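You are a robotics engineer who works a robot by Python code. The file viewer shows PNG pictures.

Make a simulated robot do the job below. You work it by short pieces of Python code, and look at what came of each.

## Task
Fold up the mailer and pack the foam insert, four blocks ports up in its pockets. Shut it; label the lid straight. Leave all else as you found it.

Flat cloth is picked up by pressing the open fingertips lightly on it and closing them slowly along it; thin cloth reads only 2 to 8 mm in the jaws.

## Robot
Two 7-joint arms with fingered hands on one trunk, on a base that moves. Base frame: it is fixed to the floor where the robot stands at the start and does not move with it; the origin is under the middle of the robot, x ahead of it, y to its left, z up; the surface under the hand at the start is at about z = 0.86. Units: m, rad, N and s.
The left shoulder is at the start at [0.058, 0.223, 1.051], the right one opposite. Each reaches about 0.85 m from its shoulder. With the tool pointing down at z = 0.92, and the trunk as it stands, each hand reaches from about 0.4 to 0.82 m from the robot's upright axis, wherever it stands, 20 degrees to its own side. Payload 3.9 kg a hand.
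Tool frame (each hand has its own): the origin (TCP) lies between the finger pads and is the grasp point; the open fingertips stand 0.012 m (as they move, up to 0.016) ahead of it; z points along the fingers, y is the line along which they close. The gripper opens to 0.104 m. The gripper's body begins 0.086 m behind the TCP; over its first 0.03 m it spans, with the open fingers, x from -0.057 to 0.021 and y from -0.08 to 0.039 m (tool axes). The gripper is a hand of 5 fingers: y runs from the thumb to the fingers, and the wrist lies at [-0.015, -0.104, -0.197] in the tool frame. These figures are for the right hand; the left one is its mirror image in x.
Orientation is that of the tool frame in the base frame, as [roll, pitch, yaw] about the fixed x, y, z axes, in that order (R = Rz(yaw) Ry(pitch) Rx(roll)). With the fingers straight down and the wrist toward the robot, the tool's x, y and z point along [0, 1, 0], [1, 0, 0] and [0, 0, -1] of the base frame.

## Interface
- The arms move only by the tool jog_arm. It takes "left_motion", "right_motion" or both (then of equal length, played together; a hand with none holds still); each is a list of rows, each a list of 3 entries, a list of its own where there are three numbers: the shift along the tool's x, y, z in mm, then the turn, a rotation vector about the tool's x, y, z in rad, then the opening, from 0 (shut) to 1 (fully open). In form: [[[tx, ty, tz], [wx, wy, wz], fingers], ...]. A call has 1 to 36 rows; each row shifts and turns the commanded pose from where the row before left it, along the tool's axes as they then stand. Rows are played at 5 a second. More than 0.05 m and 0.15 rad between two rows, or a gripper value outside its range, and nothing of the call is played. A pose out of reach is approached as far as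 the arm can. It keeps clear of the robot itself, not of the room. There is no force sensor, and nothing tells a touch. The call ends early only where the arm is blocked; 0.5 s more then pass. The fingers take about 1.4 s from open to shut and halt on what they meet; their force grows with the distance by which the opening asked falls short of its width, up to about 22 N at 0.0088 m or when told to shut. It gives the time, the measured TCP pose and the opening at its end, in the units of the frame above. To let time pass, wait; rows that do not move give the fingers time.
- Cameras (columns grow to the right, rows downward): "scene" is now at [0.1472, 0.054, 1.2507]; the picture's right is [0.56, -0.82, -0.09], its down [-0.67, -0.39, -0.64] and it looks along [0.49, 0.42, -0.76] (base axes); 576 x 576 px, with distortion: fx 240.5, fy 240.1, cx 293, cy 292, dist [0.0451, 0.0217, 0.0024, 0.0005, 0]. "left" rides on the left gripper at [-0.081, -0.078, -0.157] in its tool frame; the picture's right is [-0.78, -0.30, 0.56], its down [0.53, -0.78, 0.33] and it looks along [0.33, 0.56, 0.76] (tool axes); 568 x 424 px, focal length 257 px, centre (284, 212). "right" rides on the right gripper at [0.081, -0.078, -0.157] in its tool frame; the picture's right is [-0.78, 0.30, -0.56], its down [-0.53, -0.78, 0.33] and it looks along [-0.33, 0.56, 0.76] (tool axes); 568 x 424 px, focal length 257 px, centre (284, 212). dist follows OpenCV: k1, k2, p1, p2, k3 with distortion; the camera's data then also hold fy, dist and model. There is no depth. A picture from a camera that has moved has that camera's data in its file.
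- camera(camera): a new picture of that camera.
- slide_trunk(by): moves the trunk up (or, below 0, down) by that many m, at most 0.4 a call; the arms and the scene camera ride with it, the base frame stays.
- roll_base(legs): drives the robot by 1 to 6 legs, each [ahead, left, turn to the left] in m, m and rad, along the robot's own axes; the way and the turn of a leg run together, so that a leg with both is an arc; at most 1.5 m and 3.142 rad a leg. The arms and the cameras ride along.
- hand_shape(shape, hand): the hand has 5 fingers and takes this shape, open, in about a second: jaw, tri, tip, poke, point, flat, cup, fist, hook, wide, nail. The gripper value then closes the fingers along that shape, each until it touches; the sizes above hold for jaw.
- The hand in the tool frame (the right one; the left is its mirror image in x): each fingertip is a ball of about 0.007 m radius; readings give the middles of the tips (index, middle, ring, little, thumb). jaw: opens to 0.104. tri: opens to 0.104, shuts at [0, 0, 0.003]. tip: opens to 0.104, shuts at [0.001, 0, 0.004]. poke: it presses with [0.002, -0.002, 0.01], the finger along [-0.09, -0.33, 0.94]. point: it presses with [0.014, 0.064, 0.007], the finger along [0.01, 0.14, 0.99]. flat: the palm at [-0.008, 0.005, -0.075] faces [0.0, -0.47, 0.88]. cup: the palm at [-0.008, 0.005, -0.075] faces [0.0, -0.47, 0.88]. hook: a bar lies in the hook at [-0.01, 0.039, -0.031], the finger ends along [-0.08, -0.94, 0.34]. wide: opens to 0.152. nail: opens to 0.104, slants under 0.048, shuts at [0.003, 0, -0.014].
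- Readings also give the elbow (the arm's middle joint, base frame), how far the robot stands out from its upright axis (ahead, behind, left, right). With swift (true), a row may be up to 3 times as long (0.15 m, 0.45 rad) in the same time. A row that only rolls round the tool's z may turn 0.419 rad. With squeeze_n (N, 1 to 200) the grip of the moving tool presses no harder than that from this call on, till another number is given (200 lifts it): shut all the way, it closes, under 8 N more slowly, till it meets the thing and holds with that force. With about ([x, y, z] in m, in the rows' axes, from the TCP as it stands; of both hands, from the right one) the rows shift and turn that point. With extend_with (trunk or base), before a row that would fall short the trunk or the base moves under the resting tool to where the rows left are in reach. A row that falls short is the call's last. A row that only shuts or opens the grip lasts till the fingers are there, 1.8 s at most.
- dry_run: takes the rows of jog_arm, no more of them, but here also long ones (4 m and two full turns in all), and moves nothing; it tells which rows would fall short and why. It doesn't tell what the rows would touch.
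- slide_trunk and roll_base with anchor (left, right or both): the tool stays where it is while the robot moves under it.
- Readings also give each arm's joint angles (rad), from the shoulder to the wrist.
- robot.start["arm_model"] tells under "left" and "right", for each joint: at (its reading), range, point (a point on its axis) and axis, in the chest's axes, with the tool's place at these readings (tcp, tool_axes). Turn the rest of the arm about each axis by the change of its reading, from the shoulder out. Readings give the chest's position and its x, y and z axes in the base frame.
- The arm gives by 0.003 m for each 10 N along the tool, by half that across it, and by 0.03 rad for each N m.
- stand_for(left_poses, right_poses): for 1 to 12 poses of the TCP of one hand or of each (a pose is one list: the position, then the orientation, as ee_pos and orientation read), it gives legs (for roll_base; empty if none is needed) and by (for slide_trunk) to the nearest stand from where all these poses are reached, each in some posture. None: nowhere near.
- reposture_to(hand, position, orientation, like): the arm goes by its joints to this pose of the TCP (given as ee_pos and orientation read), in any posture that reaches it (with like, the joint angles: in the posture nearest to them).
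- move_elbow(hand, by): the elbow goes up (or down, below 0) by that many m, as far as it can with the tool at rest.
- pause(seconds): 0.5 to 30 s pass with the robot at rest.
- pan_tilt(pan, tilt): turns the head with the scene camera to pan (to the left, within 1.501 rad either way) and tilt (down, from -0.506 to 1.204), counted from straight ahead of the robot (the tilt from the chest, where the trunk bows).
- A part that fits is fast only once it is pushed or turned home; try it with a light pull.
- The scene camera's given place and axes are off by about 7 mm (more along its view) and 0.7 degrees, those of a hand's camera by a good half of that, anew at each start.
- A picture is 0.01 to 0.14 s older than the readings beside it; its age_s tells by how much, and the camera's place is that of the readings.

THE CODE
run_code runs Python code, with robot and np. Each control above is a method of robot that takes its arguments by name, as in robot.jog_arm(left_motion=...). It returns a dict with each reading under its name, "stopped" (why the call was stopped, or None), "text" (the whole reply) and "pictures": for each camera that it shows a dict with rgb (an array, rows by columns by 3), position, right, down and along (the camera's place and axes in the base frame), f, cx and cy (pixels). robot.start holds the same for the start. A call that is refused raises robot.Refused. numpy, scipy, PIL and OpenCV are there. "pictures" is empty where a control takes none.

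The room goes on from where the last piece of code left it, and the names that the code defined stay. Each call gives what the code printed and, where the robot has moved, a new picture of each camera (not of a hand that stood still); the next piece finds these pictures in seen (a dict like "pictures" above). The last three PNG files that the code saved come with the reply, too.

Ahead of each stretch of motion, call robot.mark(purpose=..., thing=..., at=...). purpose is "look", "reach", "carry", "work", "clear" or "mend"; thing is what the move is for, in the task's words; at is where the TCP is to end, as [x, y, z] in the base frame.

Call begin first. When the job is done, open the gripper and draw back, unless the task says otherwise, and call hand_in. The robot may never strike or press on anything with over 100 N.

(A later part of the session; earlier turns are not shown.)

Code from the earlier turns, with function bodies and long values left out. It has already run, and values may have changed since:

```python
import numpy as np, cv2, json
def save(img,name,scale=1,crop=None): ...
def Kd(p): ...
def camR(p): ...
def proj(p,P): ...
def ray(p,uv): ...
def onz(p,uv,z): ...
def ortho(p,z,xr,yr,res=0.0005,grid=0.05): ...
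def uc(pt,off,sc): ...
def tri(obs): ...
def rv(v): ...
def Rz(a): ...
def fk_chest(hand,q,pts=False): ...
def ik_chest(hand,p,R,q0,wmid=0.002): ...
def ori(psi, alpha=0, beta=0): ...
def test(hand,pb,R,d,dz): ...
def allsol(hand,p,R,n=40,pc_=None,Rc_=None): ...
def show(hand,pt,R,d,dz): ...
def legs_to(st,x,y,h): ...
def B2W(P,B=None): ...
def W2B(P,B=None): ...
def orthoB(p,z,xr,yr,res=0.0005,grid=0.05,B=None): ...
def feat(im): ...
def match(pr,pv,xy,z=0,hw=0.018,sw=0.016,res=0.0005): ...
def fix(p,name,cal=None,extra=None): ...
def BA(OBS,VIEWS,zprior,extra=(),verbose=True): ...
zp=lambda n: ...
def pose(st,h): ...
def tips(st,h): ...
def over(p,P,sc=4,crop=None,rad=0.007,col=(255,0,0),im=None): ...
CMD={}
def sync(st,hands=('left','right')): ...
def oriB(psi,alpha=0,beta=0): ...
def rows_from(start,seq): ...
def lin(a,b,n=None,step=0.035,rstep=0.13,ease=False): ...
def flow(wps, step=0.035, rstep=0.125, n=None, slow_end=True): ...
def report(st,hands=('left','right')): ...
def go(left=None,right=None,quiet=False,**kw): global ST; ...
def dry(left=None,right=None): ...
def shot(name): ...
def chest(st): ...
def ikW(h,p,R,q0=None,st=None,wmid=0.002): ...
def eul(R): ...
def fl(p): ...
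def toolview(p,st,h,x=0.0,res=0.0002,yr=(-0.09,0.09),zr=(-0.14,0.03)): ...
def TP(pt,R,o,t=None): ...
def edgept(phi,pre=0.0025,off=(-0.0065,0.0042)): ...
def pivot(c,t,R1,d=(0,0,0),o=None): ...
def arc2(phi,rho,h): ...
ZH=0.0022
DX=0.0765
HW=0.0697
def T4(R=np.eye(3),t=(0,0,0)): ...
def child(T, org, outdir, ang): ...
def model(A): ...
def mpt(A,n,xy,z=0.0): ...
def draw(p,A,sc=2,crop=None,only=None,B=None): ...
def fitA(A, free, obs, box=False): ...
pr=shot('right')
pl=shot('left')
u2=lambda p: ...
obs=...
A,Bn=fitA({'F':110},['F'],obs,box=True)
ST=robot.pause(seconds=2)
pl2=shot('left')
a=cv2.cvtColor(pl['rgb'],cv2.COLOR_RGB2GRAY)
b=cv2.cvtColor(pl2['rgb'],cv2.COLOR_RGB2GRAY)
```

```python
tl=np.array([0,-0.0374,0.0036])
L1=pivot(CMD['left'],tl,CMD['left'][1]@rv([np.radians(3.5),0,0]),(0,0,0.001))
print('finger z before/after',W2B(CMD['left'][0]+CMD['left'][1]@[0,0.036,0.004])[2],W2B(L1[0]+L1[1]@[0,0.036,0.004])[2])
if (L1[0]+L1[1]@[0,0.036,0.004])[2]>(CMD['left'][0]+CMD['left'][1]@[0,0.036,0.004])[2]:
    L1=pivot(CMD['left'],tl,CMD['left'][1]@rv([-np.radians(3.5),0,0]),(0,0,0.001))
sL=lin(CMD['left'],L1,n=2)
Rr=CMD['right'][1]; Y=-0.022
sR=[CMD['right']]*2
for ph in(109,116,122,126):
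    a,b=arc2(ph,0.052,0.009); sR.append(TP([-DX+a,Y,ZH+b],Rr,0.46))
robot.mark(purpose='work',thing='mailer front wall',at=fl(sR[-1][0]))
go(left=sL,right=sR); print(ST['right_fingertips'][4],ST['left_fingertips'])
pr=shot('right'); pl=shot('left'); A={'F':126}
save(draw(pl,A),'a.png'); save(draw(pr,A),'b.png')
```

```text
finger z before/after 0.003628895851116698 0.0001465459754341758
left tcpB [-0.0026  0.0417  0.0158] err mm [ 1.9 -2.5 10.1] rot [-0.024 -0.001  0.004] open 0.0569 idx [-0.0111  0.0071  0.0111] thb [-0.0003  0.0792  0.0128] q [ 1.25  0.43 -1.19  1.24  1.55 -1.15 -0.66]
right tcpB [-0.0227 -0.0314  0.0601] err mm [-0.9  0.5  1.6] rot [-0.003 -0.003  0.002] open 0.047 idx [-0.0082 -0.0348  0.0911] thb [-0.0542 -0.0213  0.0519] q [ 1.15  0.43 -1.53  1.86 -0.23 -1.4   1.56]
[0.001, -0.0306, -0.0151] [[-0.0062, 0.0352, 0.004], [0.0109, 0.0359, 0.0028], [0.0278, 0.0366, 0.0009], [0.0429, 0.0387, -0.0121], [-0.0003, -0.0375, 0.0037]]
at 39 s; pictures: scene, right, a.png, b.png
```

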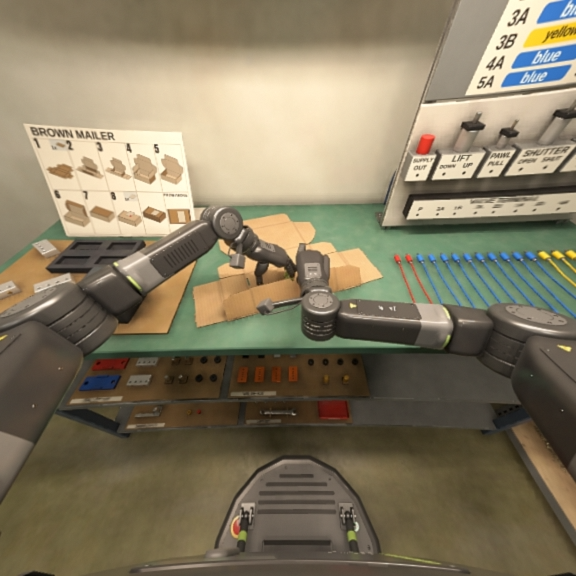

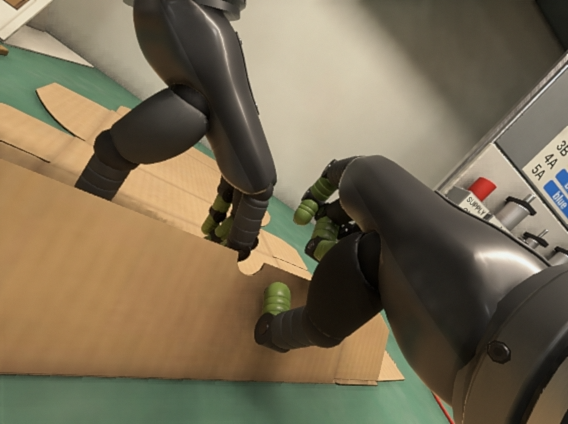

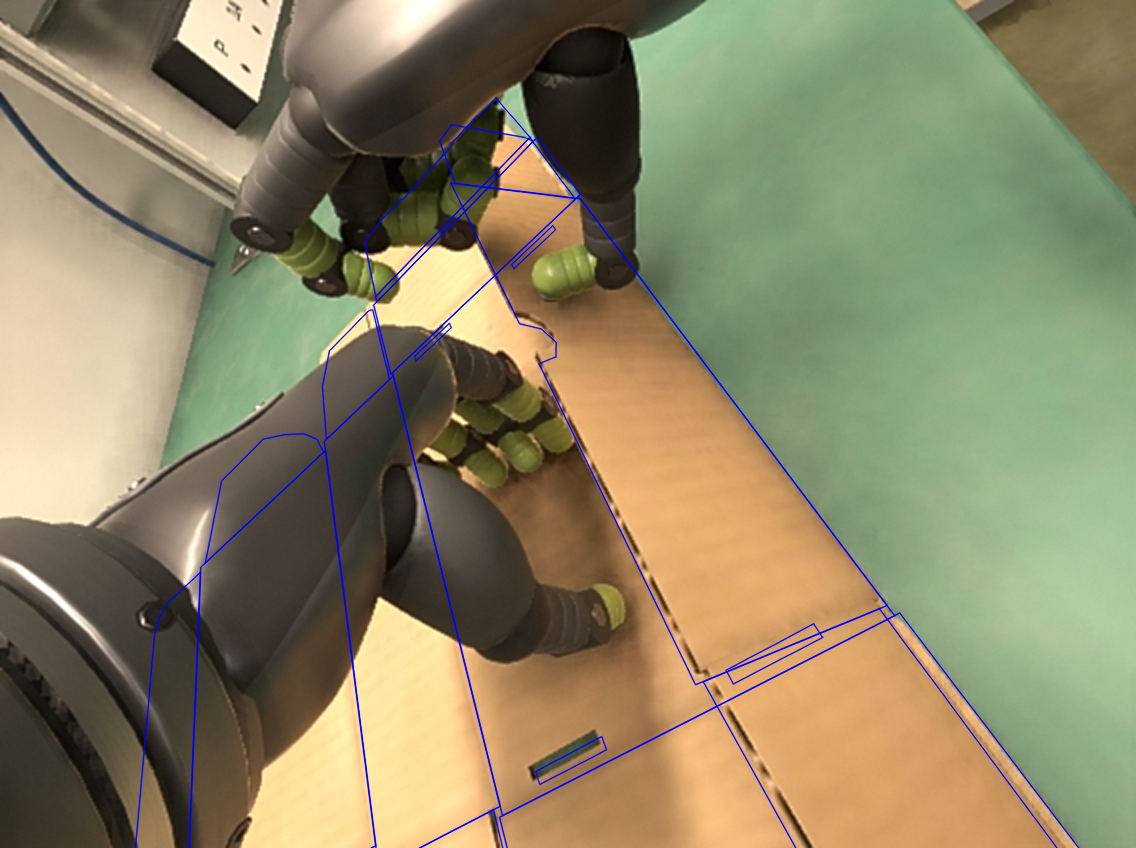

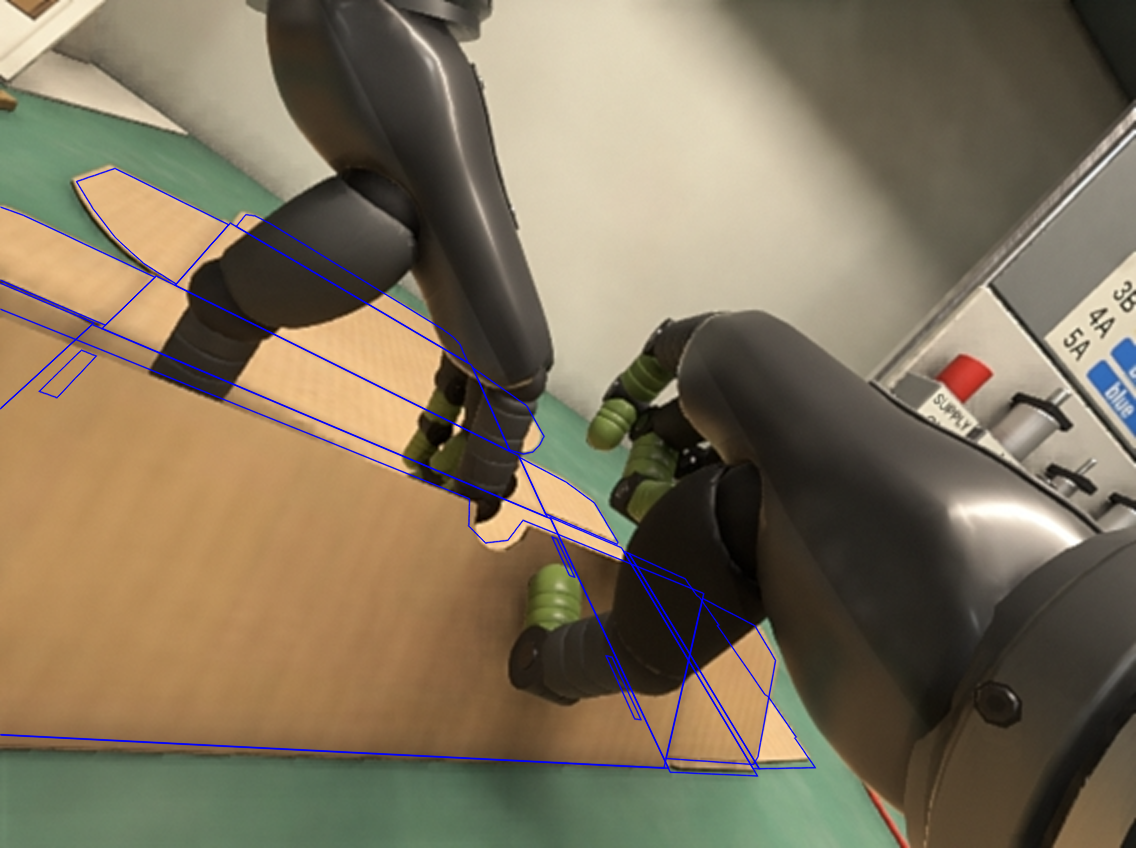

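```python
sR=flow([CMD['right'],TP([-0.080,-0.024,0.058],Rr,0.46),TP([-0.108,-0.03,0.066],Rr,0.46)],step=0.016)
robot.mark(purpose='clear',thing='mailer front wall',at=fl(sR[-1][0]))
go(right=sR)
pr=shot('right'); pl=shot('left'); A={'F':95}
save(draw(pl,A),'a.png'); save(draw(pr,A),'b.png')
```

```text
right tcpB [-0.0774 -0.0396  0.0748] err mm [-0.8  0.3 -0.2] rot [-0.003 -0.003  0.   ] open 0.0479 idx [-0.0629 -0.043   0.1058] thb [-0.1092 -0.029   0.0646] q [ 1.13  0.53 -1.54  2.09 -0.25 -1.52  1.54]
at 40 s; pictures: scene, right, a.png, b.png
```

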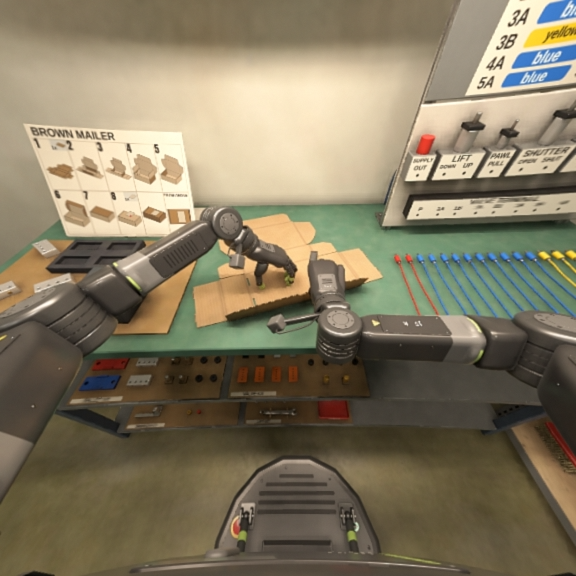

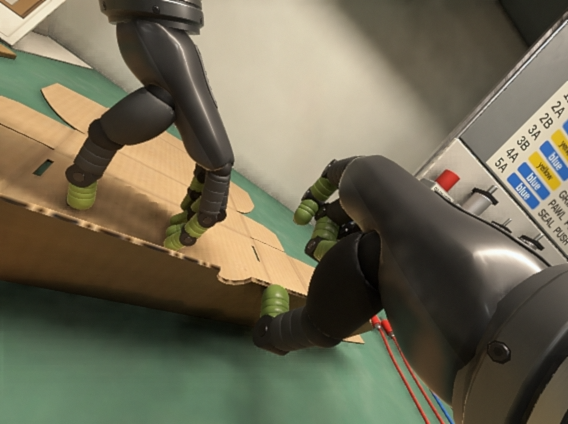

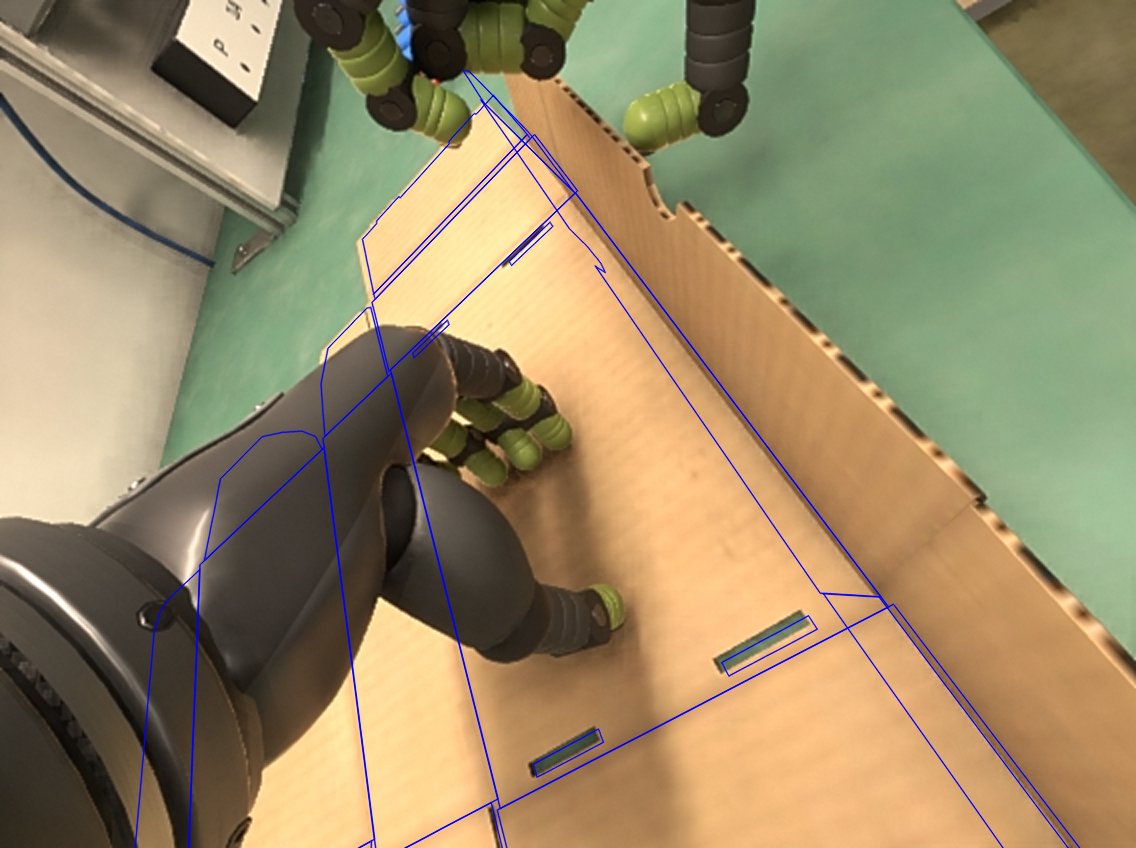

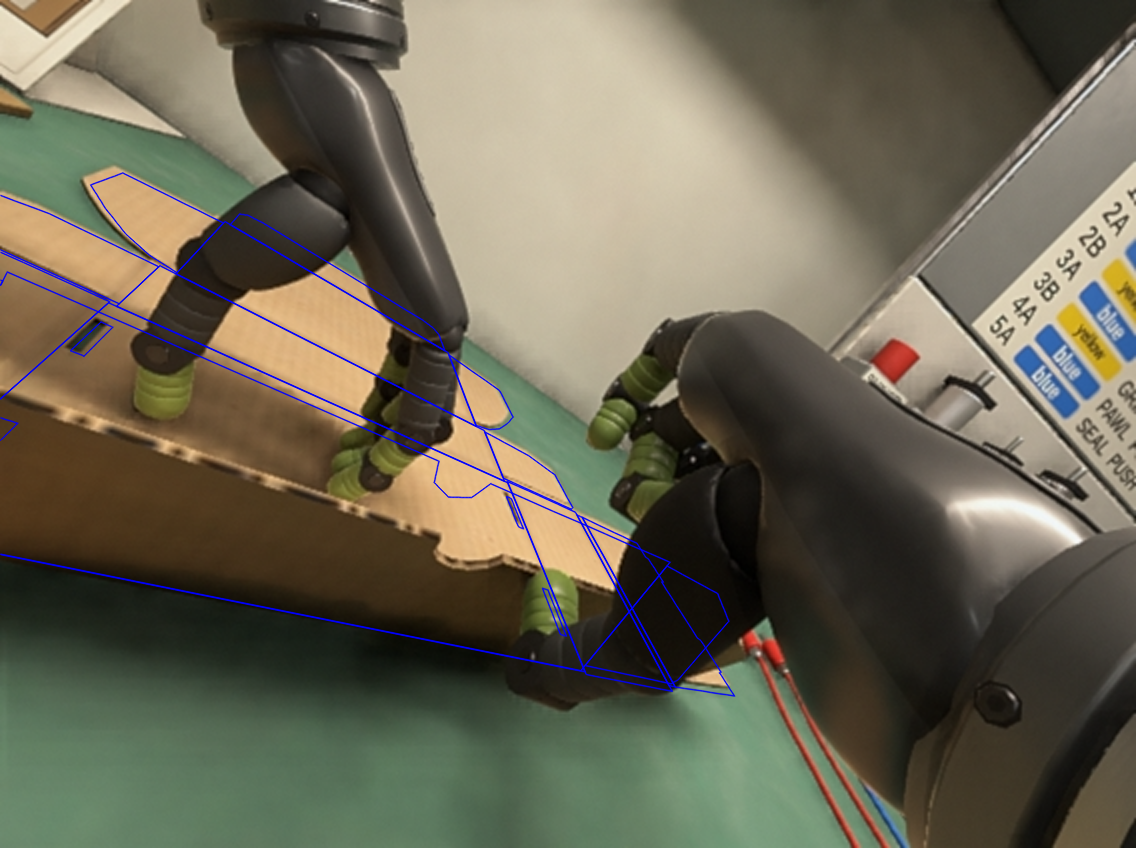

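```python
obs=[(pl,'base',(0.0565,0.1105),u2((528,764))),(pl,'base',(0.0255,0.1105),u2((597,728))),(pl,'base',(-0.0255,0.1105),u2((714,660))),(pl,'base',(-0.0565,0.1105),u2((802,611))),(pl,'base',(-0.0255,-0.1125),u2((503,266))),
(pl,'F',(HW,-0.115),u2((981,497))),(pl,'F',(HW,-0.0105),u2((683,205))),(pl,'F',(HW,0.0105),u2((647,166))),(pr,'F',(HW,-0.0105),u2((441,537))),(pr,'F',(HW,0.0105),u2((502,558)))]
A,Bn=fitA({'F':75},['F'],obs,box=True)
t=W2B(tips(ST,'right')[4],Bn); f=np.radians(A['F']); print('thumb off face',(t[0]+DX)*-np.sin(f)+(t[2]-ZH)*-np.cos(f), ST['right_fingertips'][4])
```

```text
fit {'F': np.float64(67.5), 'dx': np.float64(2.5), 'dy': np.float64(-0.5), 'dth': np.float64(0.5)} res [ 0.8  0.7 -1.4  0.8  0.9  1.  -0.4  1.8  1.1  0.2 -0.2  0.8 -0.2 -2.1  1.   0.6  3.3  0.3  1.9 -0.5]
thumb off face 0.008837267459866422 [0.0013, -0.0322, -0.0139]
at 40 s; pictures: none, as the robot has not moved
```

```python
BOX=Bn
sR=[]
for ph,rho in((58,0.060),(50,0.056)):
    a,b=arc2(ph,rho,0.009); sR.append(TP([-DX+a,-0.026,ZH+b],Rr,0.46))
robot.mark(purpose='clear',thing='mailer front wall',at=fl(sR[-1][0]))
go(right=sR); print(ST['right_fingertips'][4])
pr=shot('right'); pl=shot('left'); A={'F':67.5}
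save(draw(pl,A),'a.png'); save(draw(pr,A),'b.png')
```

```text
right tcpB [-0.0889 -0.0358  0.0474] err mm [-0.9  0.4 -0.9] rot [-0.003 -0.003  0.   ] open 0.0483 idx [-0.0744 -0.0393  0.0784] thb [-0.1199 -0.0255  0.0381] q [ 1.09  0.53 -1.58  2.07 -0.32 -1.51  1.58]
[0.001, -0.0309, -0.0139]
at 42 s; pictures: scene, right, a.png, b.png
```

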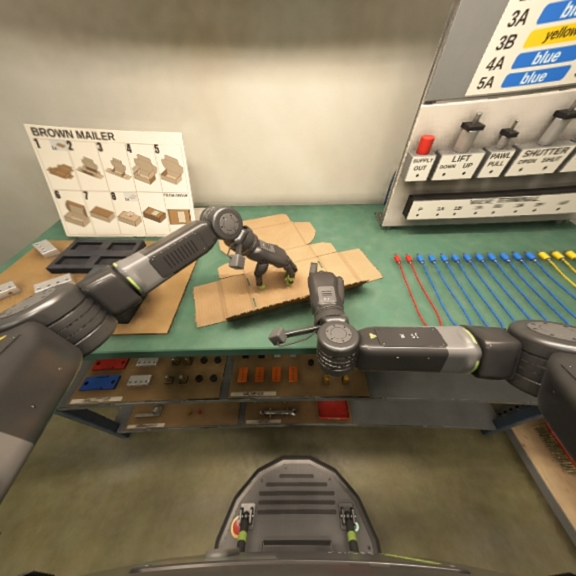

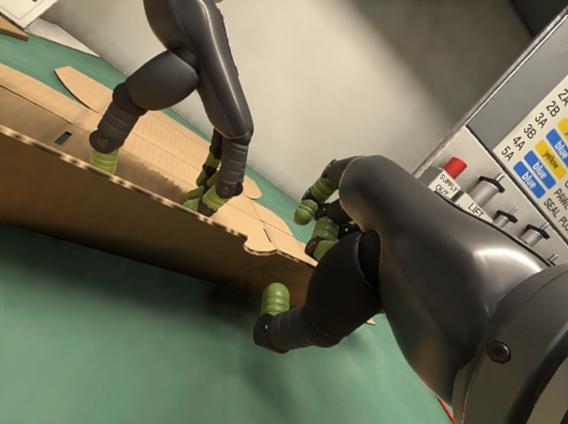

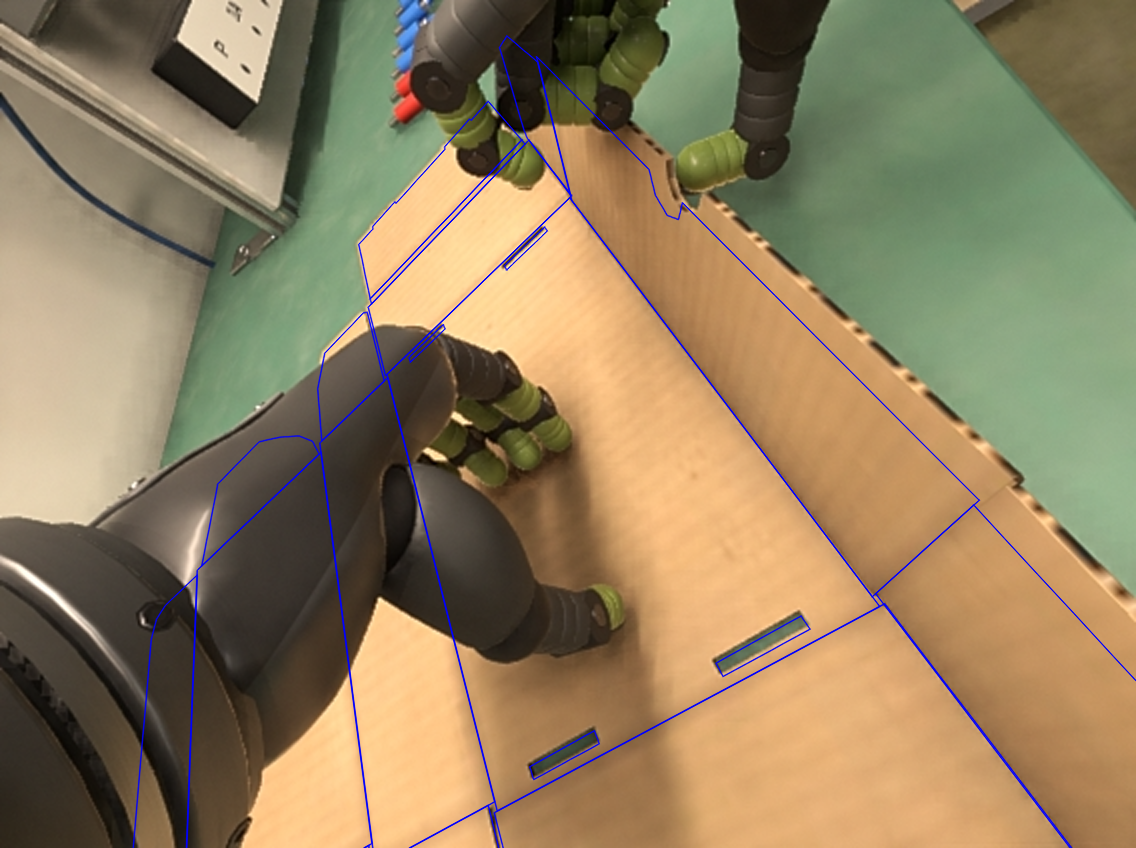

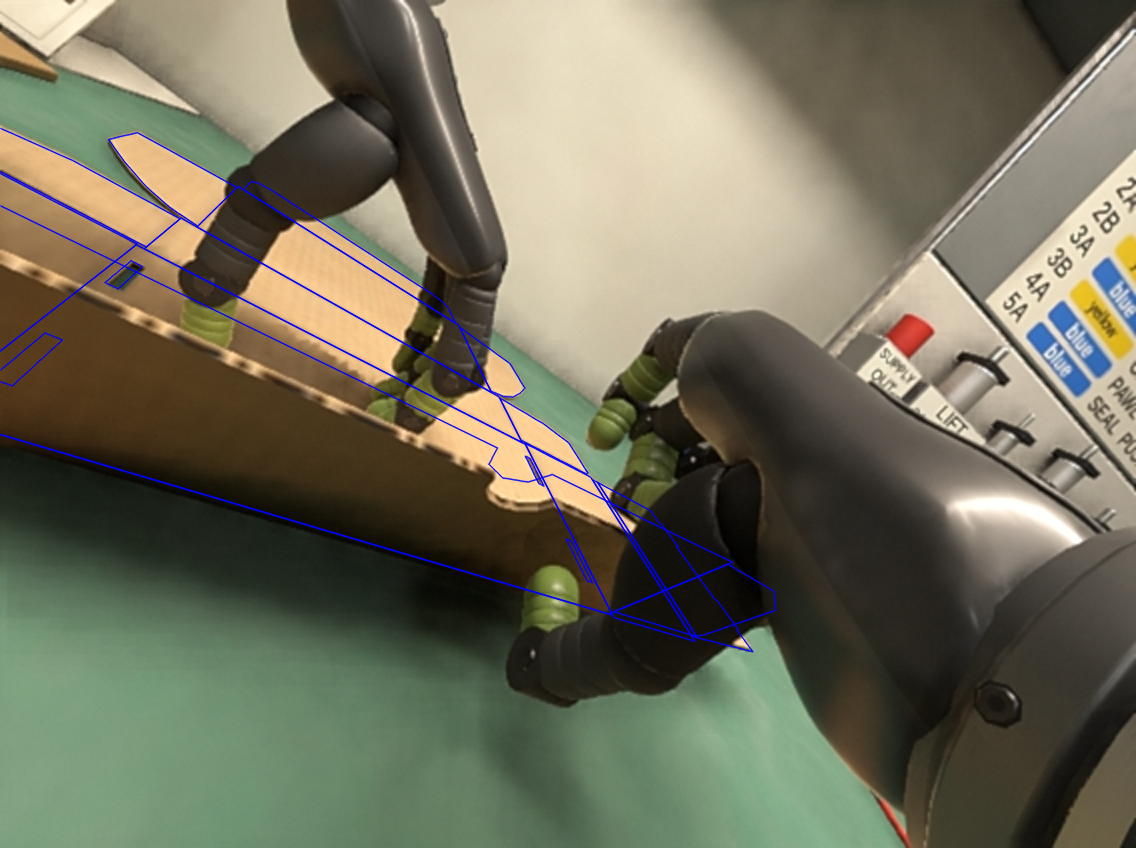

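```python
Rl=oriB(-94,-1.2)
sL=[[CMD['left'][0]+[0,0,0.008],CMD['left'][1],0.56],[B2W([0.005,0.045,0.021]),Rl,0.56],[B2W([0.024,0.048,0.021]),Rl,0.56],[B2W([0.030,0.048,0.015]),Rl,0.56],[B2W([0.030,0.048,0.0075]),Rl,0.56]]
Y=-0.035; sR=[CMD['right']]*3
for ph,al in((52,40),(58,40),(69,40),(81,40),(93,38),(105,36),(117,33),(129,30),(140,27),(150,24)):
    a,b=arc2(ph,0.054,0.009); sR.append(TP([-DX+a,Y,ZH+b],oriB(-17,al),0.46))
dry(left=sL+[sL[-1]]*(len(sR)-len(sL)),right=sR)
robot.mark(purpose='work',thing='mailer front wall',at=fl(sR[-1][0]))
go(left=sL,right=sR); print(ST['right_fingertips'][4])
pr=shot('right'); pl=shot('left'); A={'F':150}
save(draw(pl,A),'a.png'); save(draw(pr,A),'b.png')
```

```text
every row is in reach
left fingertips at the last pose, as now bent (base frame): [[0.581, -0.052, 0.863], [0.596, -0.045, 0.863], [0.611, -0.037, 0.866], [0.625, -0.032, 0.879], [0.552, 0.015, 0.865]]
right fingertips at the last pose, as now bent (base frame): [[0.613, -0.108, 0.922], [0.572, -0.129, 0.937], [0.57, -0.146, 0.944], [0.57, -0.158, 0.95], [0.559, -0.122, 0.896]]
left tcpB [0.0305 0.0477 0.0152] err mm [ 0.5 -0.3  7.7] rot [-0.014 -0.008  0.003] open 0.0594 idx [0.023  0.0114 0.0113] thb [0.0327 0.0852 0.0118] q [ 1.27  0.38 -1.15  1.05  1.58 -1.17 -0.8 ]
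right tcpB [-0.0035 -0.0452  0.0418] err mm [-1.7  0.6  5.3] rot [0.004 0.001 0.006] open 0.0474 idx [ 0.0187 -0.0512  0.0674] thb [-0.0374 -0.0347  0.0436] q [ 1.23  0.41 -1.45  1.72  0.18 -1.29  1.4 ]
[0.0003, -0.0317, -0.016]
at 45 s; pictures: scene, right, left, a.png, b.png
```

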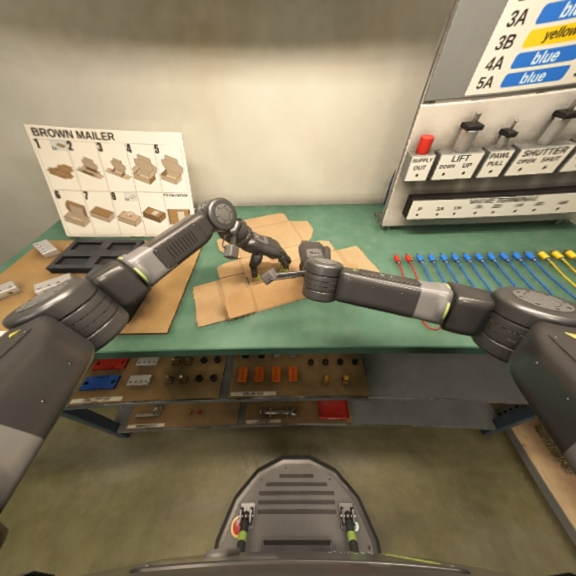

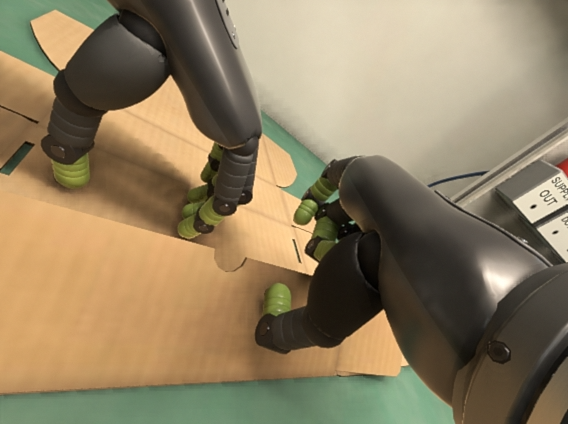

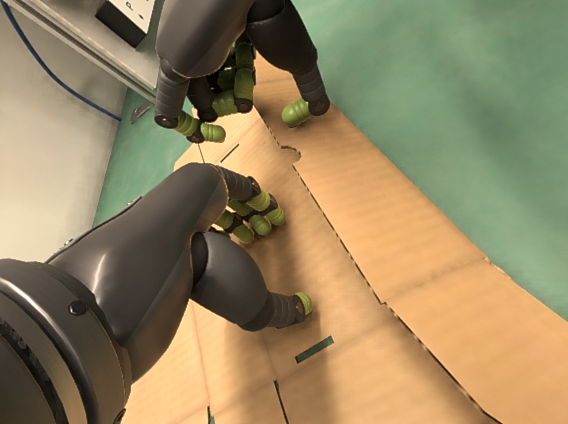

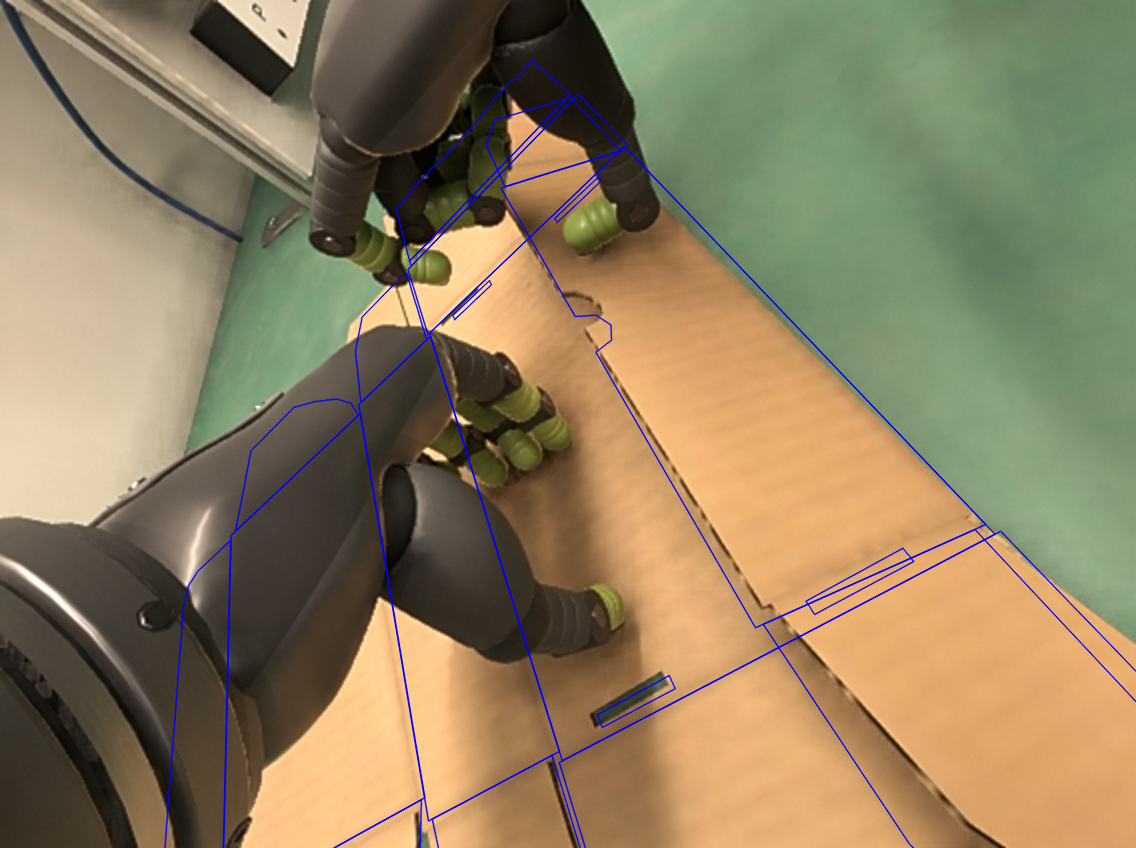

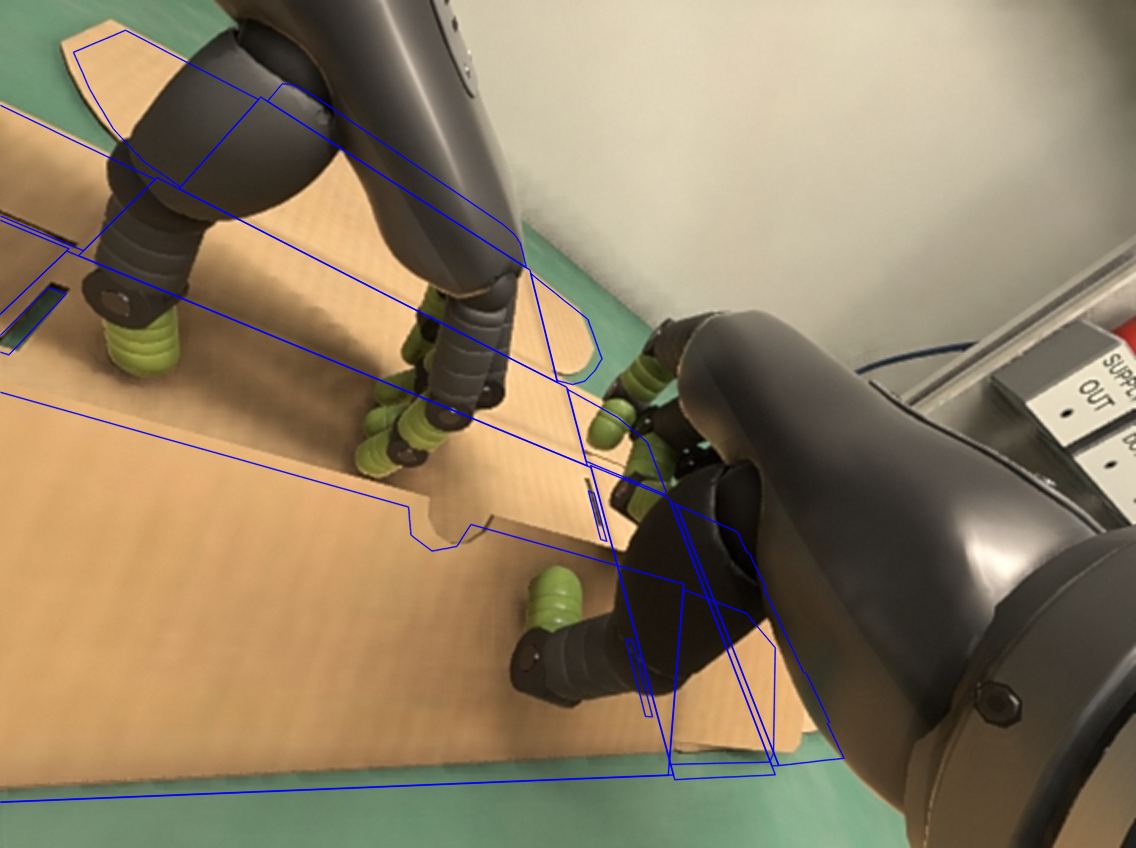

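```python
obs=[(pl,'base',(0.0565,0.1105),u2((590,714))),(pl,'base',(0.0255,0.1105),u2((661,672))),(pl,'base',(0.0565,-0.1125),u2((443,323))),(pr,'base',(0.0565,0.1125),u2((59,286))),(pr,'base',(0.0565,-0.1125),u2((587,479))),
(pl,'F',(HW,-0.115),u2((762,607))),(pl,'F',(HW,-0.0105),u2((586,332))),(pl,'F',(HW,0.0105),u2((563,293))),(pr,'F',(HW,-0.0105),u2((427,496))),(pr,'F',(HW,0.0105),u2((492,515)))]
A,Bn=fitA({'F':145},['F'],obs,box=True)
save(draw(pl,A,B=Bn),'a.png'); save(draw(pr,A,B=Bn),'b.png')
t=W2B(tips(ST,'right')[4],Bn); f=np.radians(A['F']); print('thumb off face',(t[0]+DX)*-np.sin(f)+(t[2]-ZH)*-np.cos(f), t)
print(tri([(pl,u2((586,332))),(pr,u2((427,496)))]), W2B(tri([(pl,u2((586,332))),(pr,u2((427,496)))])[0],Bn))
```

```text
fit {'F': np.float64(139.8), 'dx': np.float64(4.3), 'dy': np.float64(-1.2), 'dth': np.float64(1.3)} res [ 1.7  1.2  1.4  1.7  1.3  0.9  0.3  0.7  0.5  1.3 -1.6  0.6 -0.3 -0.7  0.3  1.3  2.   0.6  1.  -0.1]
thumb off face 0.009638509085102373 [-0.0425 -0.0326  0.0436]
(array([ 0.5474, -0.0761,  0.9075]), [array([0.2, 0.1]), array([ 0.2, -0.1])]) [-0.0233  0.0117  0.0475]
at 45 s; pictures: a.png, b.png
```

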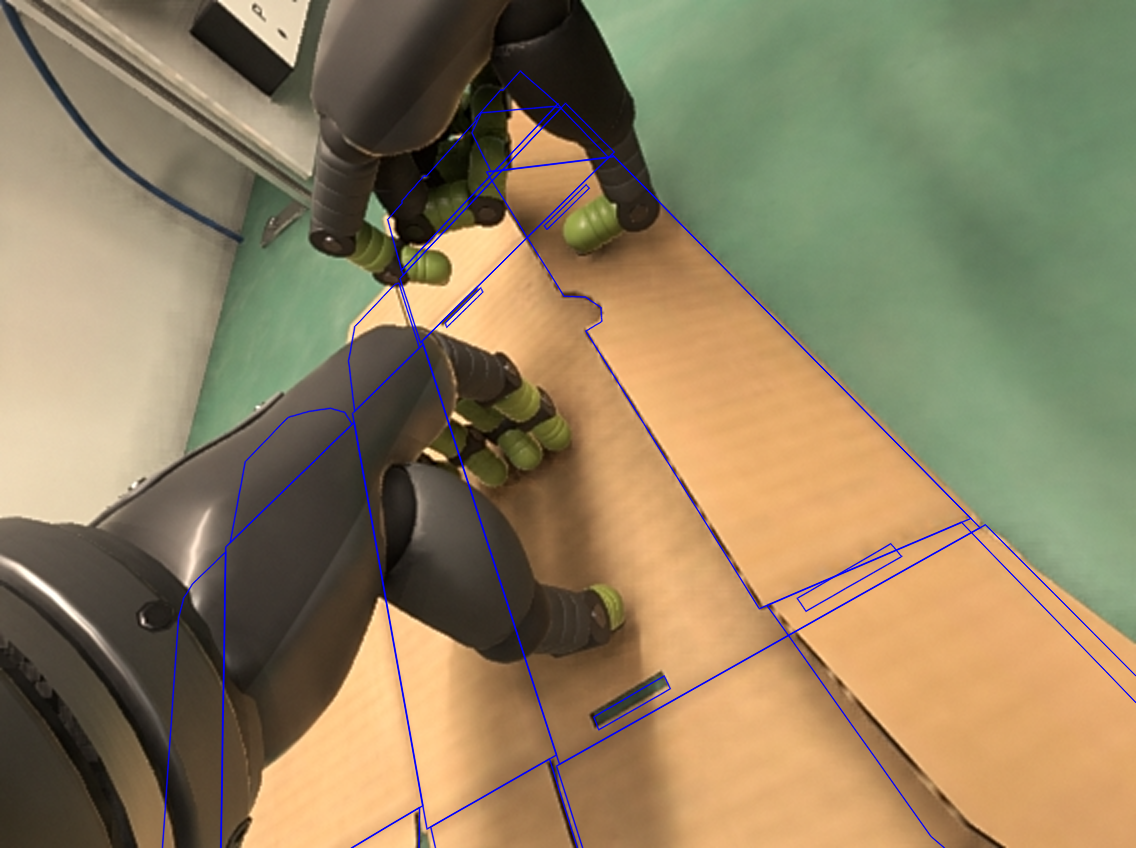

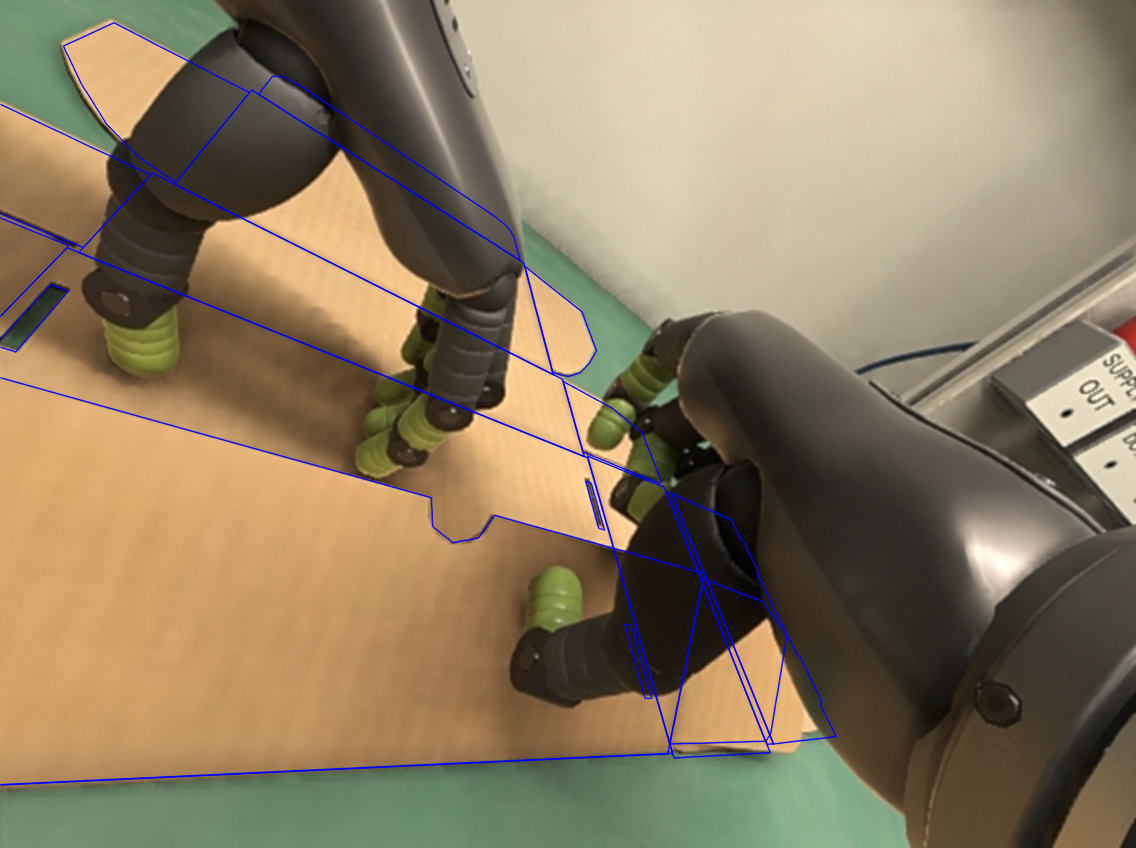

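```python
BOX=Bn; Y=-0.033
def fw(ph,al,rho=0.054):
    a,b=arc2(ph,rho,0.009); return TP([-DX+a,Y,ZH+b],oriB(-18,al),0.46)
go(right=[fw(140,25)])
ST=robot.pause(seconds=20); report(ST,['right'])
sR=[fw(ph,al) for ph,al in((125,27),(108,29),(92,31),(78,33),(66,35),(58,35))]
robot.mark(purpose='clear',thing='mailer front wall',at=fl(sR[-1][0]))
go(right=sR)
pr=shot('right'); pl=shot('left'); A={'F':67}
save(draw(pl,A),'a.png'); save(draw(pr,A),'b.png')
```

```text
right tcpB [-0.0096 -0.0459  0.0456] err mm [-0.9 -1.6  1.7] rot [0.007 0.002 0.005] open 0.0478 idx [ 0.0121 -0.0523  0.0716] thb [-0.0425 -0.0329  0.0448] q [ 1.23  0.42 -1.45  1.73  0.16 -1.3   1.4 ]
right tcpB [-0.0095 -0.0441  0.0461] err mm [-0.8  0.2  2.2] rot [0.007 0.002 0.004] open 0.0481 idx [ 0.0122 -0.0505  0.0721] thb [-0.0424 -0.0326  0.0457] q [ 1.23  0.42 -1.45  1.73  0.16 -1.3   1.41]
right tcpB [-0.0797 -0.045   0.0482] err mm [ 1.3 -0.9 -1.1] rot [ 0.003 -0.003  0.004] open 0.0481 idx [-0.0628 -0.0498  0.0778] thb [-0.112  -0.0337  0.0415] q [ 1.14  0.55 -1.54  2.04 -0.16 -1.46  1.55]
at 67 s; pictures: scene, right, a.png, b.png
```

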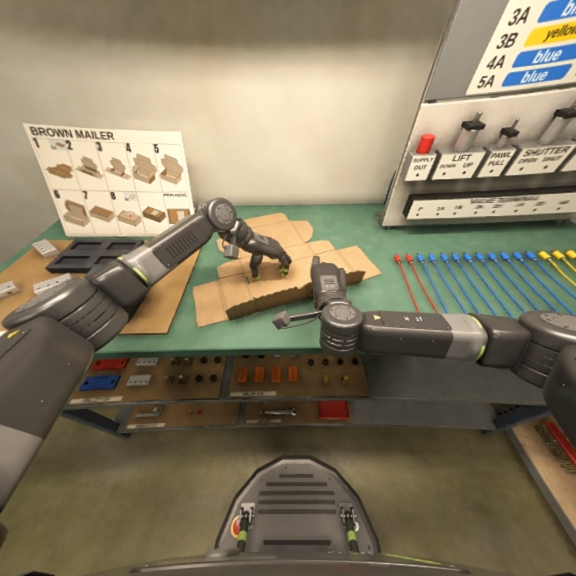

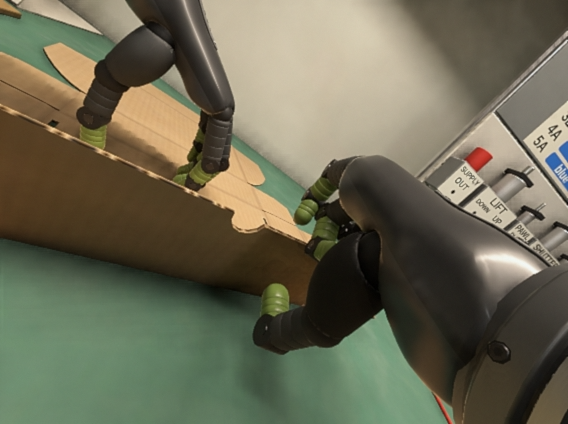

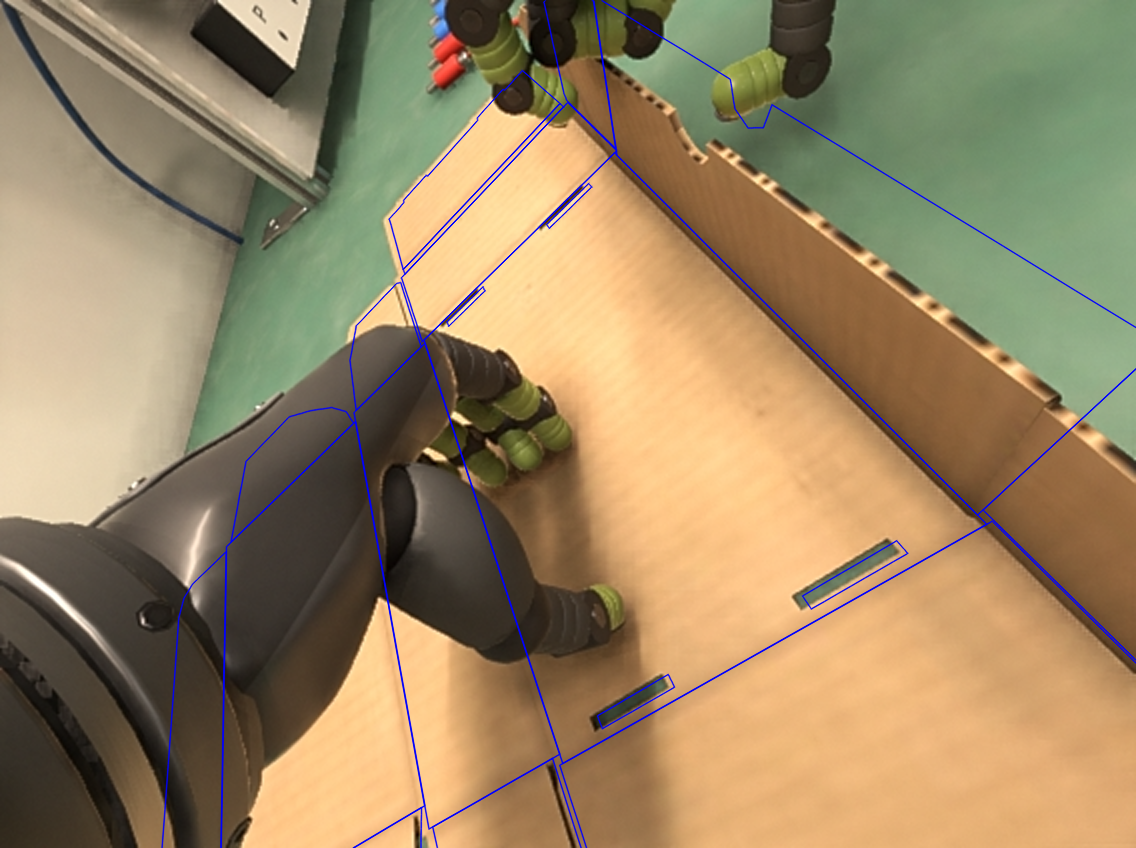

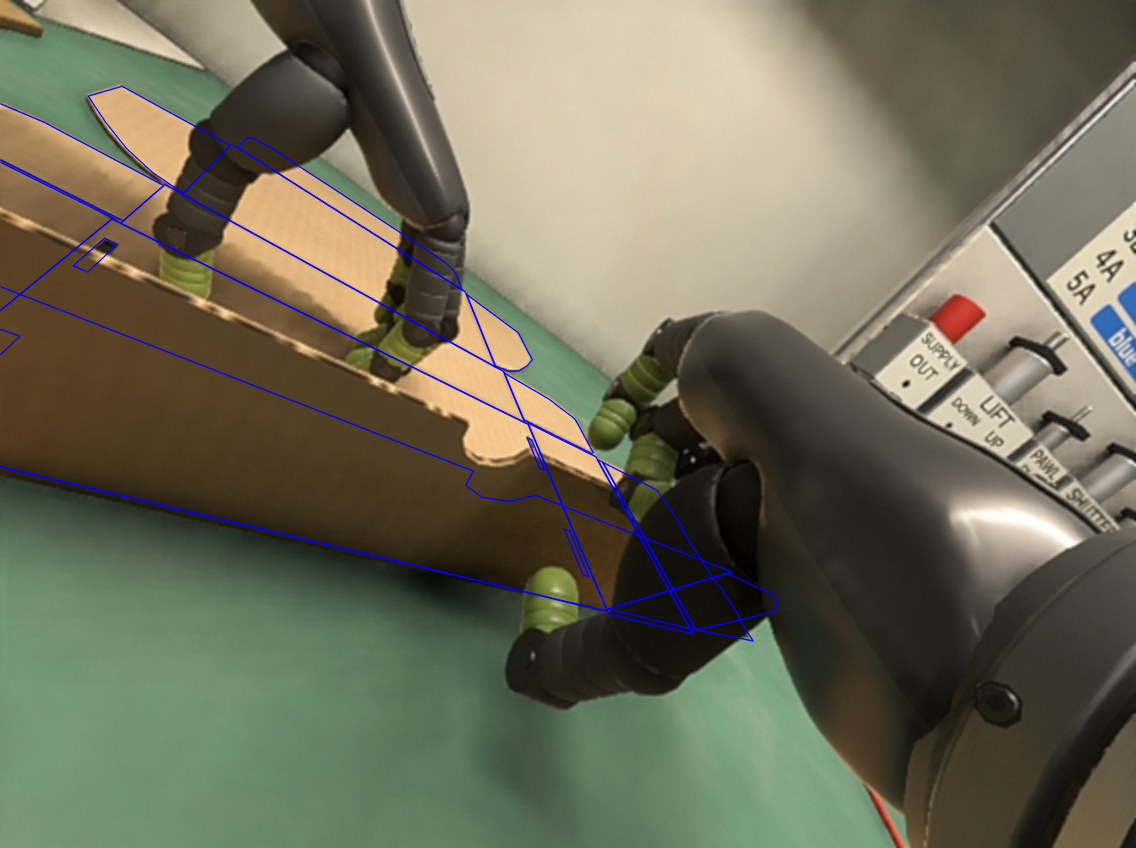

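```python
obs=[(pl,'base',(0.0565,0.1105),u2((589,716))),(pl,'base',(-0.0255,0.1105),u2((792,596))),(pl,'base',(-0.0565,0.1105),u2((889,538))),(pl,'base',(0.0565,-0.1125),u2((443,323))),(pl,'base',(-0.0255,-0.1125),u2((541,229))),
(pl,'F',(HW,-0.115),u2((1055,398))),(pl,'F',(HW,-0.0105),u2((710,144))),(pl,'F',(HW,0.0105),u2((673,108))),(pr,'F',(HW,-0.0105),u2((467,421))),(pr,'F',(HW,0.0105),u2((530,449)))]
A,Bn=fitA({'F':85},['F'],obs,box=True); BOX=Bn; ANG=dict(A)
TBL={'o':np.array([0.5359,-0.0922,0.86]),'th':np.radians(13.9)}
print('box in table frame',W2B(BOX['o'],TBL),np.degrees(BOX['th']-TBL['th']))
for psi in(0,-10,-20):
  for al in (0,10):
    q,e,W=ikW('left',B2W([-0.078,-0.03,0.04]),oriB(psi,al)); print(psi,al,np.round(q,2),round(e,4),W[3],W[5])
```

```text
fit {'F': np.float64(80.0), 'dx': np.float64(2.4), 'dy': np.float64(-0.7), 'dth': np.float64(0.1)} res [ 1.1  0.2  1.   0.6 -1.   2.2  0.7  1.4  1.3 -0.2 -1.1 -0.4  1.3 -2.4  1.5  1.6  3.3 -0.8  0.3 -1.7]
box in table frame [0.0435 0.0097 0.    ] 19.42939831401707
0 0 [ 1.62  0.08 -1.76  1.5   0.95 -1.53  1.84] 0.0 [-0.1466  0.2804  0.2944] [-0.1825 -0.015   0.2373]
0 10 [ 1.59  0.06 -1.79  1.57  0.76 -1.62  1.93] 0.0 [-0.1495  0.2728  0.2845] [-0.2151 -0.015   0.2162]
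-10 0 [ 1.58  0.15 -1.7   1.56  0.88 -1.47  1.67] 0.0 [-0.141   0.3004  0.2811] [-0.1783  0.0029  0.2373]
-10 10 [ 1.52  0.14 -1.71  1.65  0.65 -1.56  1.76] 0.0 [-0.1425  0.3     0.2638] [-0.2105  0.0086  0.2162]
-20 0 [ 1.52  0.21 -1.64  1.6   0.83 -1.4   1.49] 0.0 [-0.1377  0.3196  0.2657] [-0.1711  0.0198  0.2373]
-20 10 [ 1.44  0.22 -1.62  1.71  0.56 -1.47  1.56] 0.0 [-0.1402  0.3268  0.2391] [-0.2018  0.031   0.2162]
at 67 s; pictures: none, as the robot has not moved
```

```python
B2={'o':B2W([-0.03,0.015,0],TBL),'th':TBL['th']}
def oriIn(B,psi,al=0,be=0): return Rz(B['th'])@ori(psi,al,be)
FI=np.array([0.012,0.104,-0.022])
def chk(h,seq,B=None,every=1):
    q=np.array(ST[h+'_joint angles'])
    for i,w in enumerate(seq):
        q,e,W=ikW(h,w[0],w[1],q)
        if i%every==0 or i==len(seq)-1: print(i,np.round(q,2),'e%.4f'%e,'el',np.round(W2B(B2W(W[3]),TBL),2),'wr',np.round(W2B(B2W(W[5]),TBL),2))
def FP(pt,psi,al=16,be=0,B=None,t=None,o=1.0):
    B=B or BOX; R=oriIn(B,psi,al,be); return [B2W(pt,B)-R@(FI if t is None else t),R,o]
tst=[FP([0.10,-0.2,0.12],60,B=B2),FP([0.18,-0.115,0.012],65,B=B2),FP([0.18,-0.115,0.012],80,B=B2),FP([0.14,-0.1,0.06],80,B=B2),FP([0.09,-0.085,0.062],95,B=B2),FP([0.035,-0.085,0.048],95,B=B2)]
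chk('right',tst)
sR=flow([CMD['right'],TP([-0.135,-0.06,0.085],oriB(-10,33),0.6),[B2W([-0.04,-0.22,0.15],B2),oriIn(B2,35,22),1.0],FP([0.12,-0.22,0.11],60,B=B2)],step=0.04)
print(len(sR)); dry(right=sR)
```

```text
0 [ 1.18  0.93 -1.06  1.29  1.99 -1.01 -0.96] e0.0001 el [-0.33 -0.48  0.22] wr [-0.03 -0.41  0.23]
1 [ 1.16  0.28 -0.53  0.42  1.51 -1.21 -1.42] e0.0001 el [-0.23 -0.31  0.17] wr [ 0.07 -0.34  0.12]
2 [ 1.3   0.2  -0.6   0.13  1.58 -1.28 -1.74] e0.0377 el [-0.21 -0.28  0.21] wr [ 0.08 -0.34  0.13]
3 [ 1.36  0.2  -0.53  0.15  1.5  -1.45 -1.66] e0.0028 el [-0.2  -0.28  0.23] wr [ 0.09 -0.33  0.17]
4 [ 1.38  0.18 -0.8   0.13  1.73 -1.58 -1.8 ] e0.0103 el [-0.2  -0.27  0.23] wr [ 0.09 -0.31  0.18]
5 [ 1.15  0.45 -0.91  0.79  1.89 -1.48 -1.51] e0.0000 el [-0.25 -0.36  0.17] wr [ 0.05 -0.32  0.16]
11
every row is in reach
right fingertips at the last pose, as now bent (base frame): [[0.664, -0.338, 0.942], [0.662, -0.382, 0.964], [0.676, -0.392, 0.971], [0.686, -0.397, 0.977], [0.648, -0.396, 0.924]]
at 67 s; pictures: scene
```

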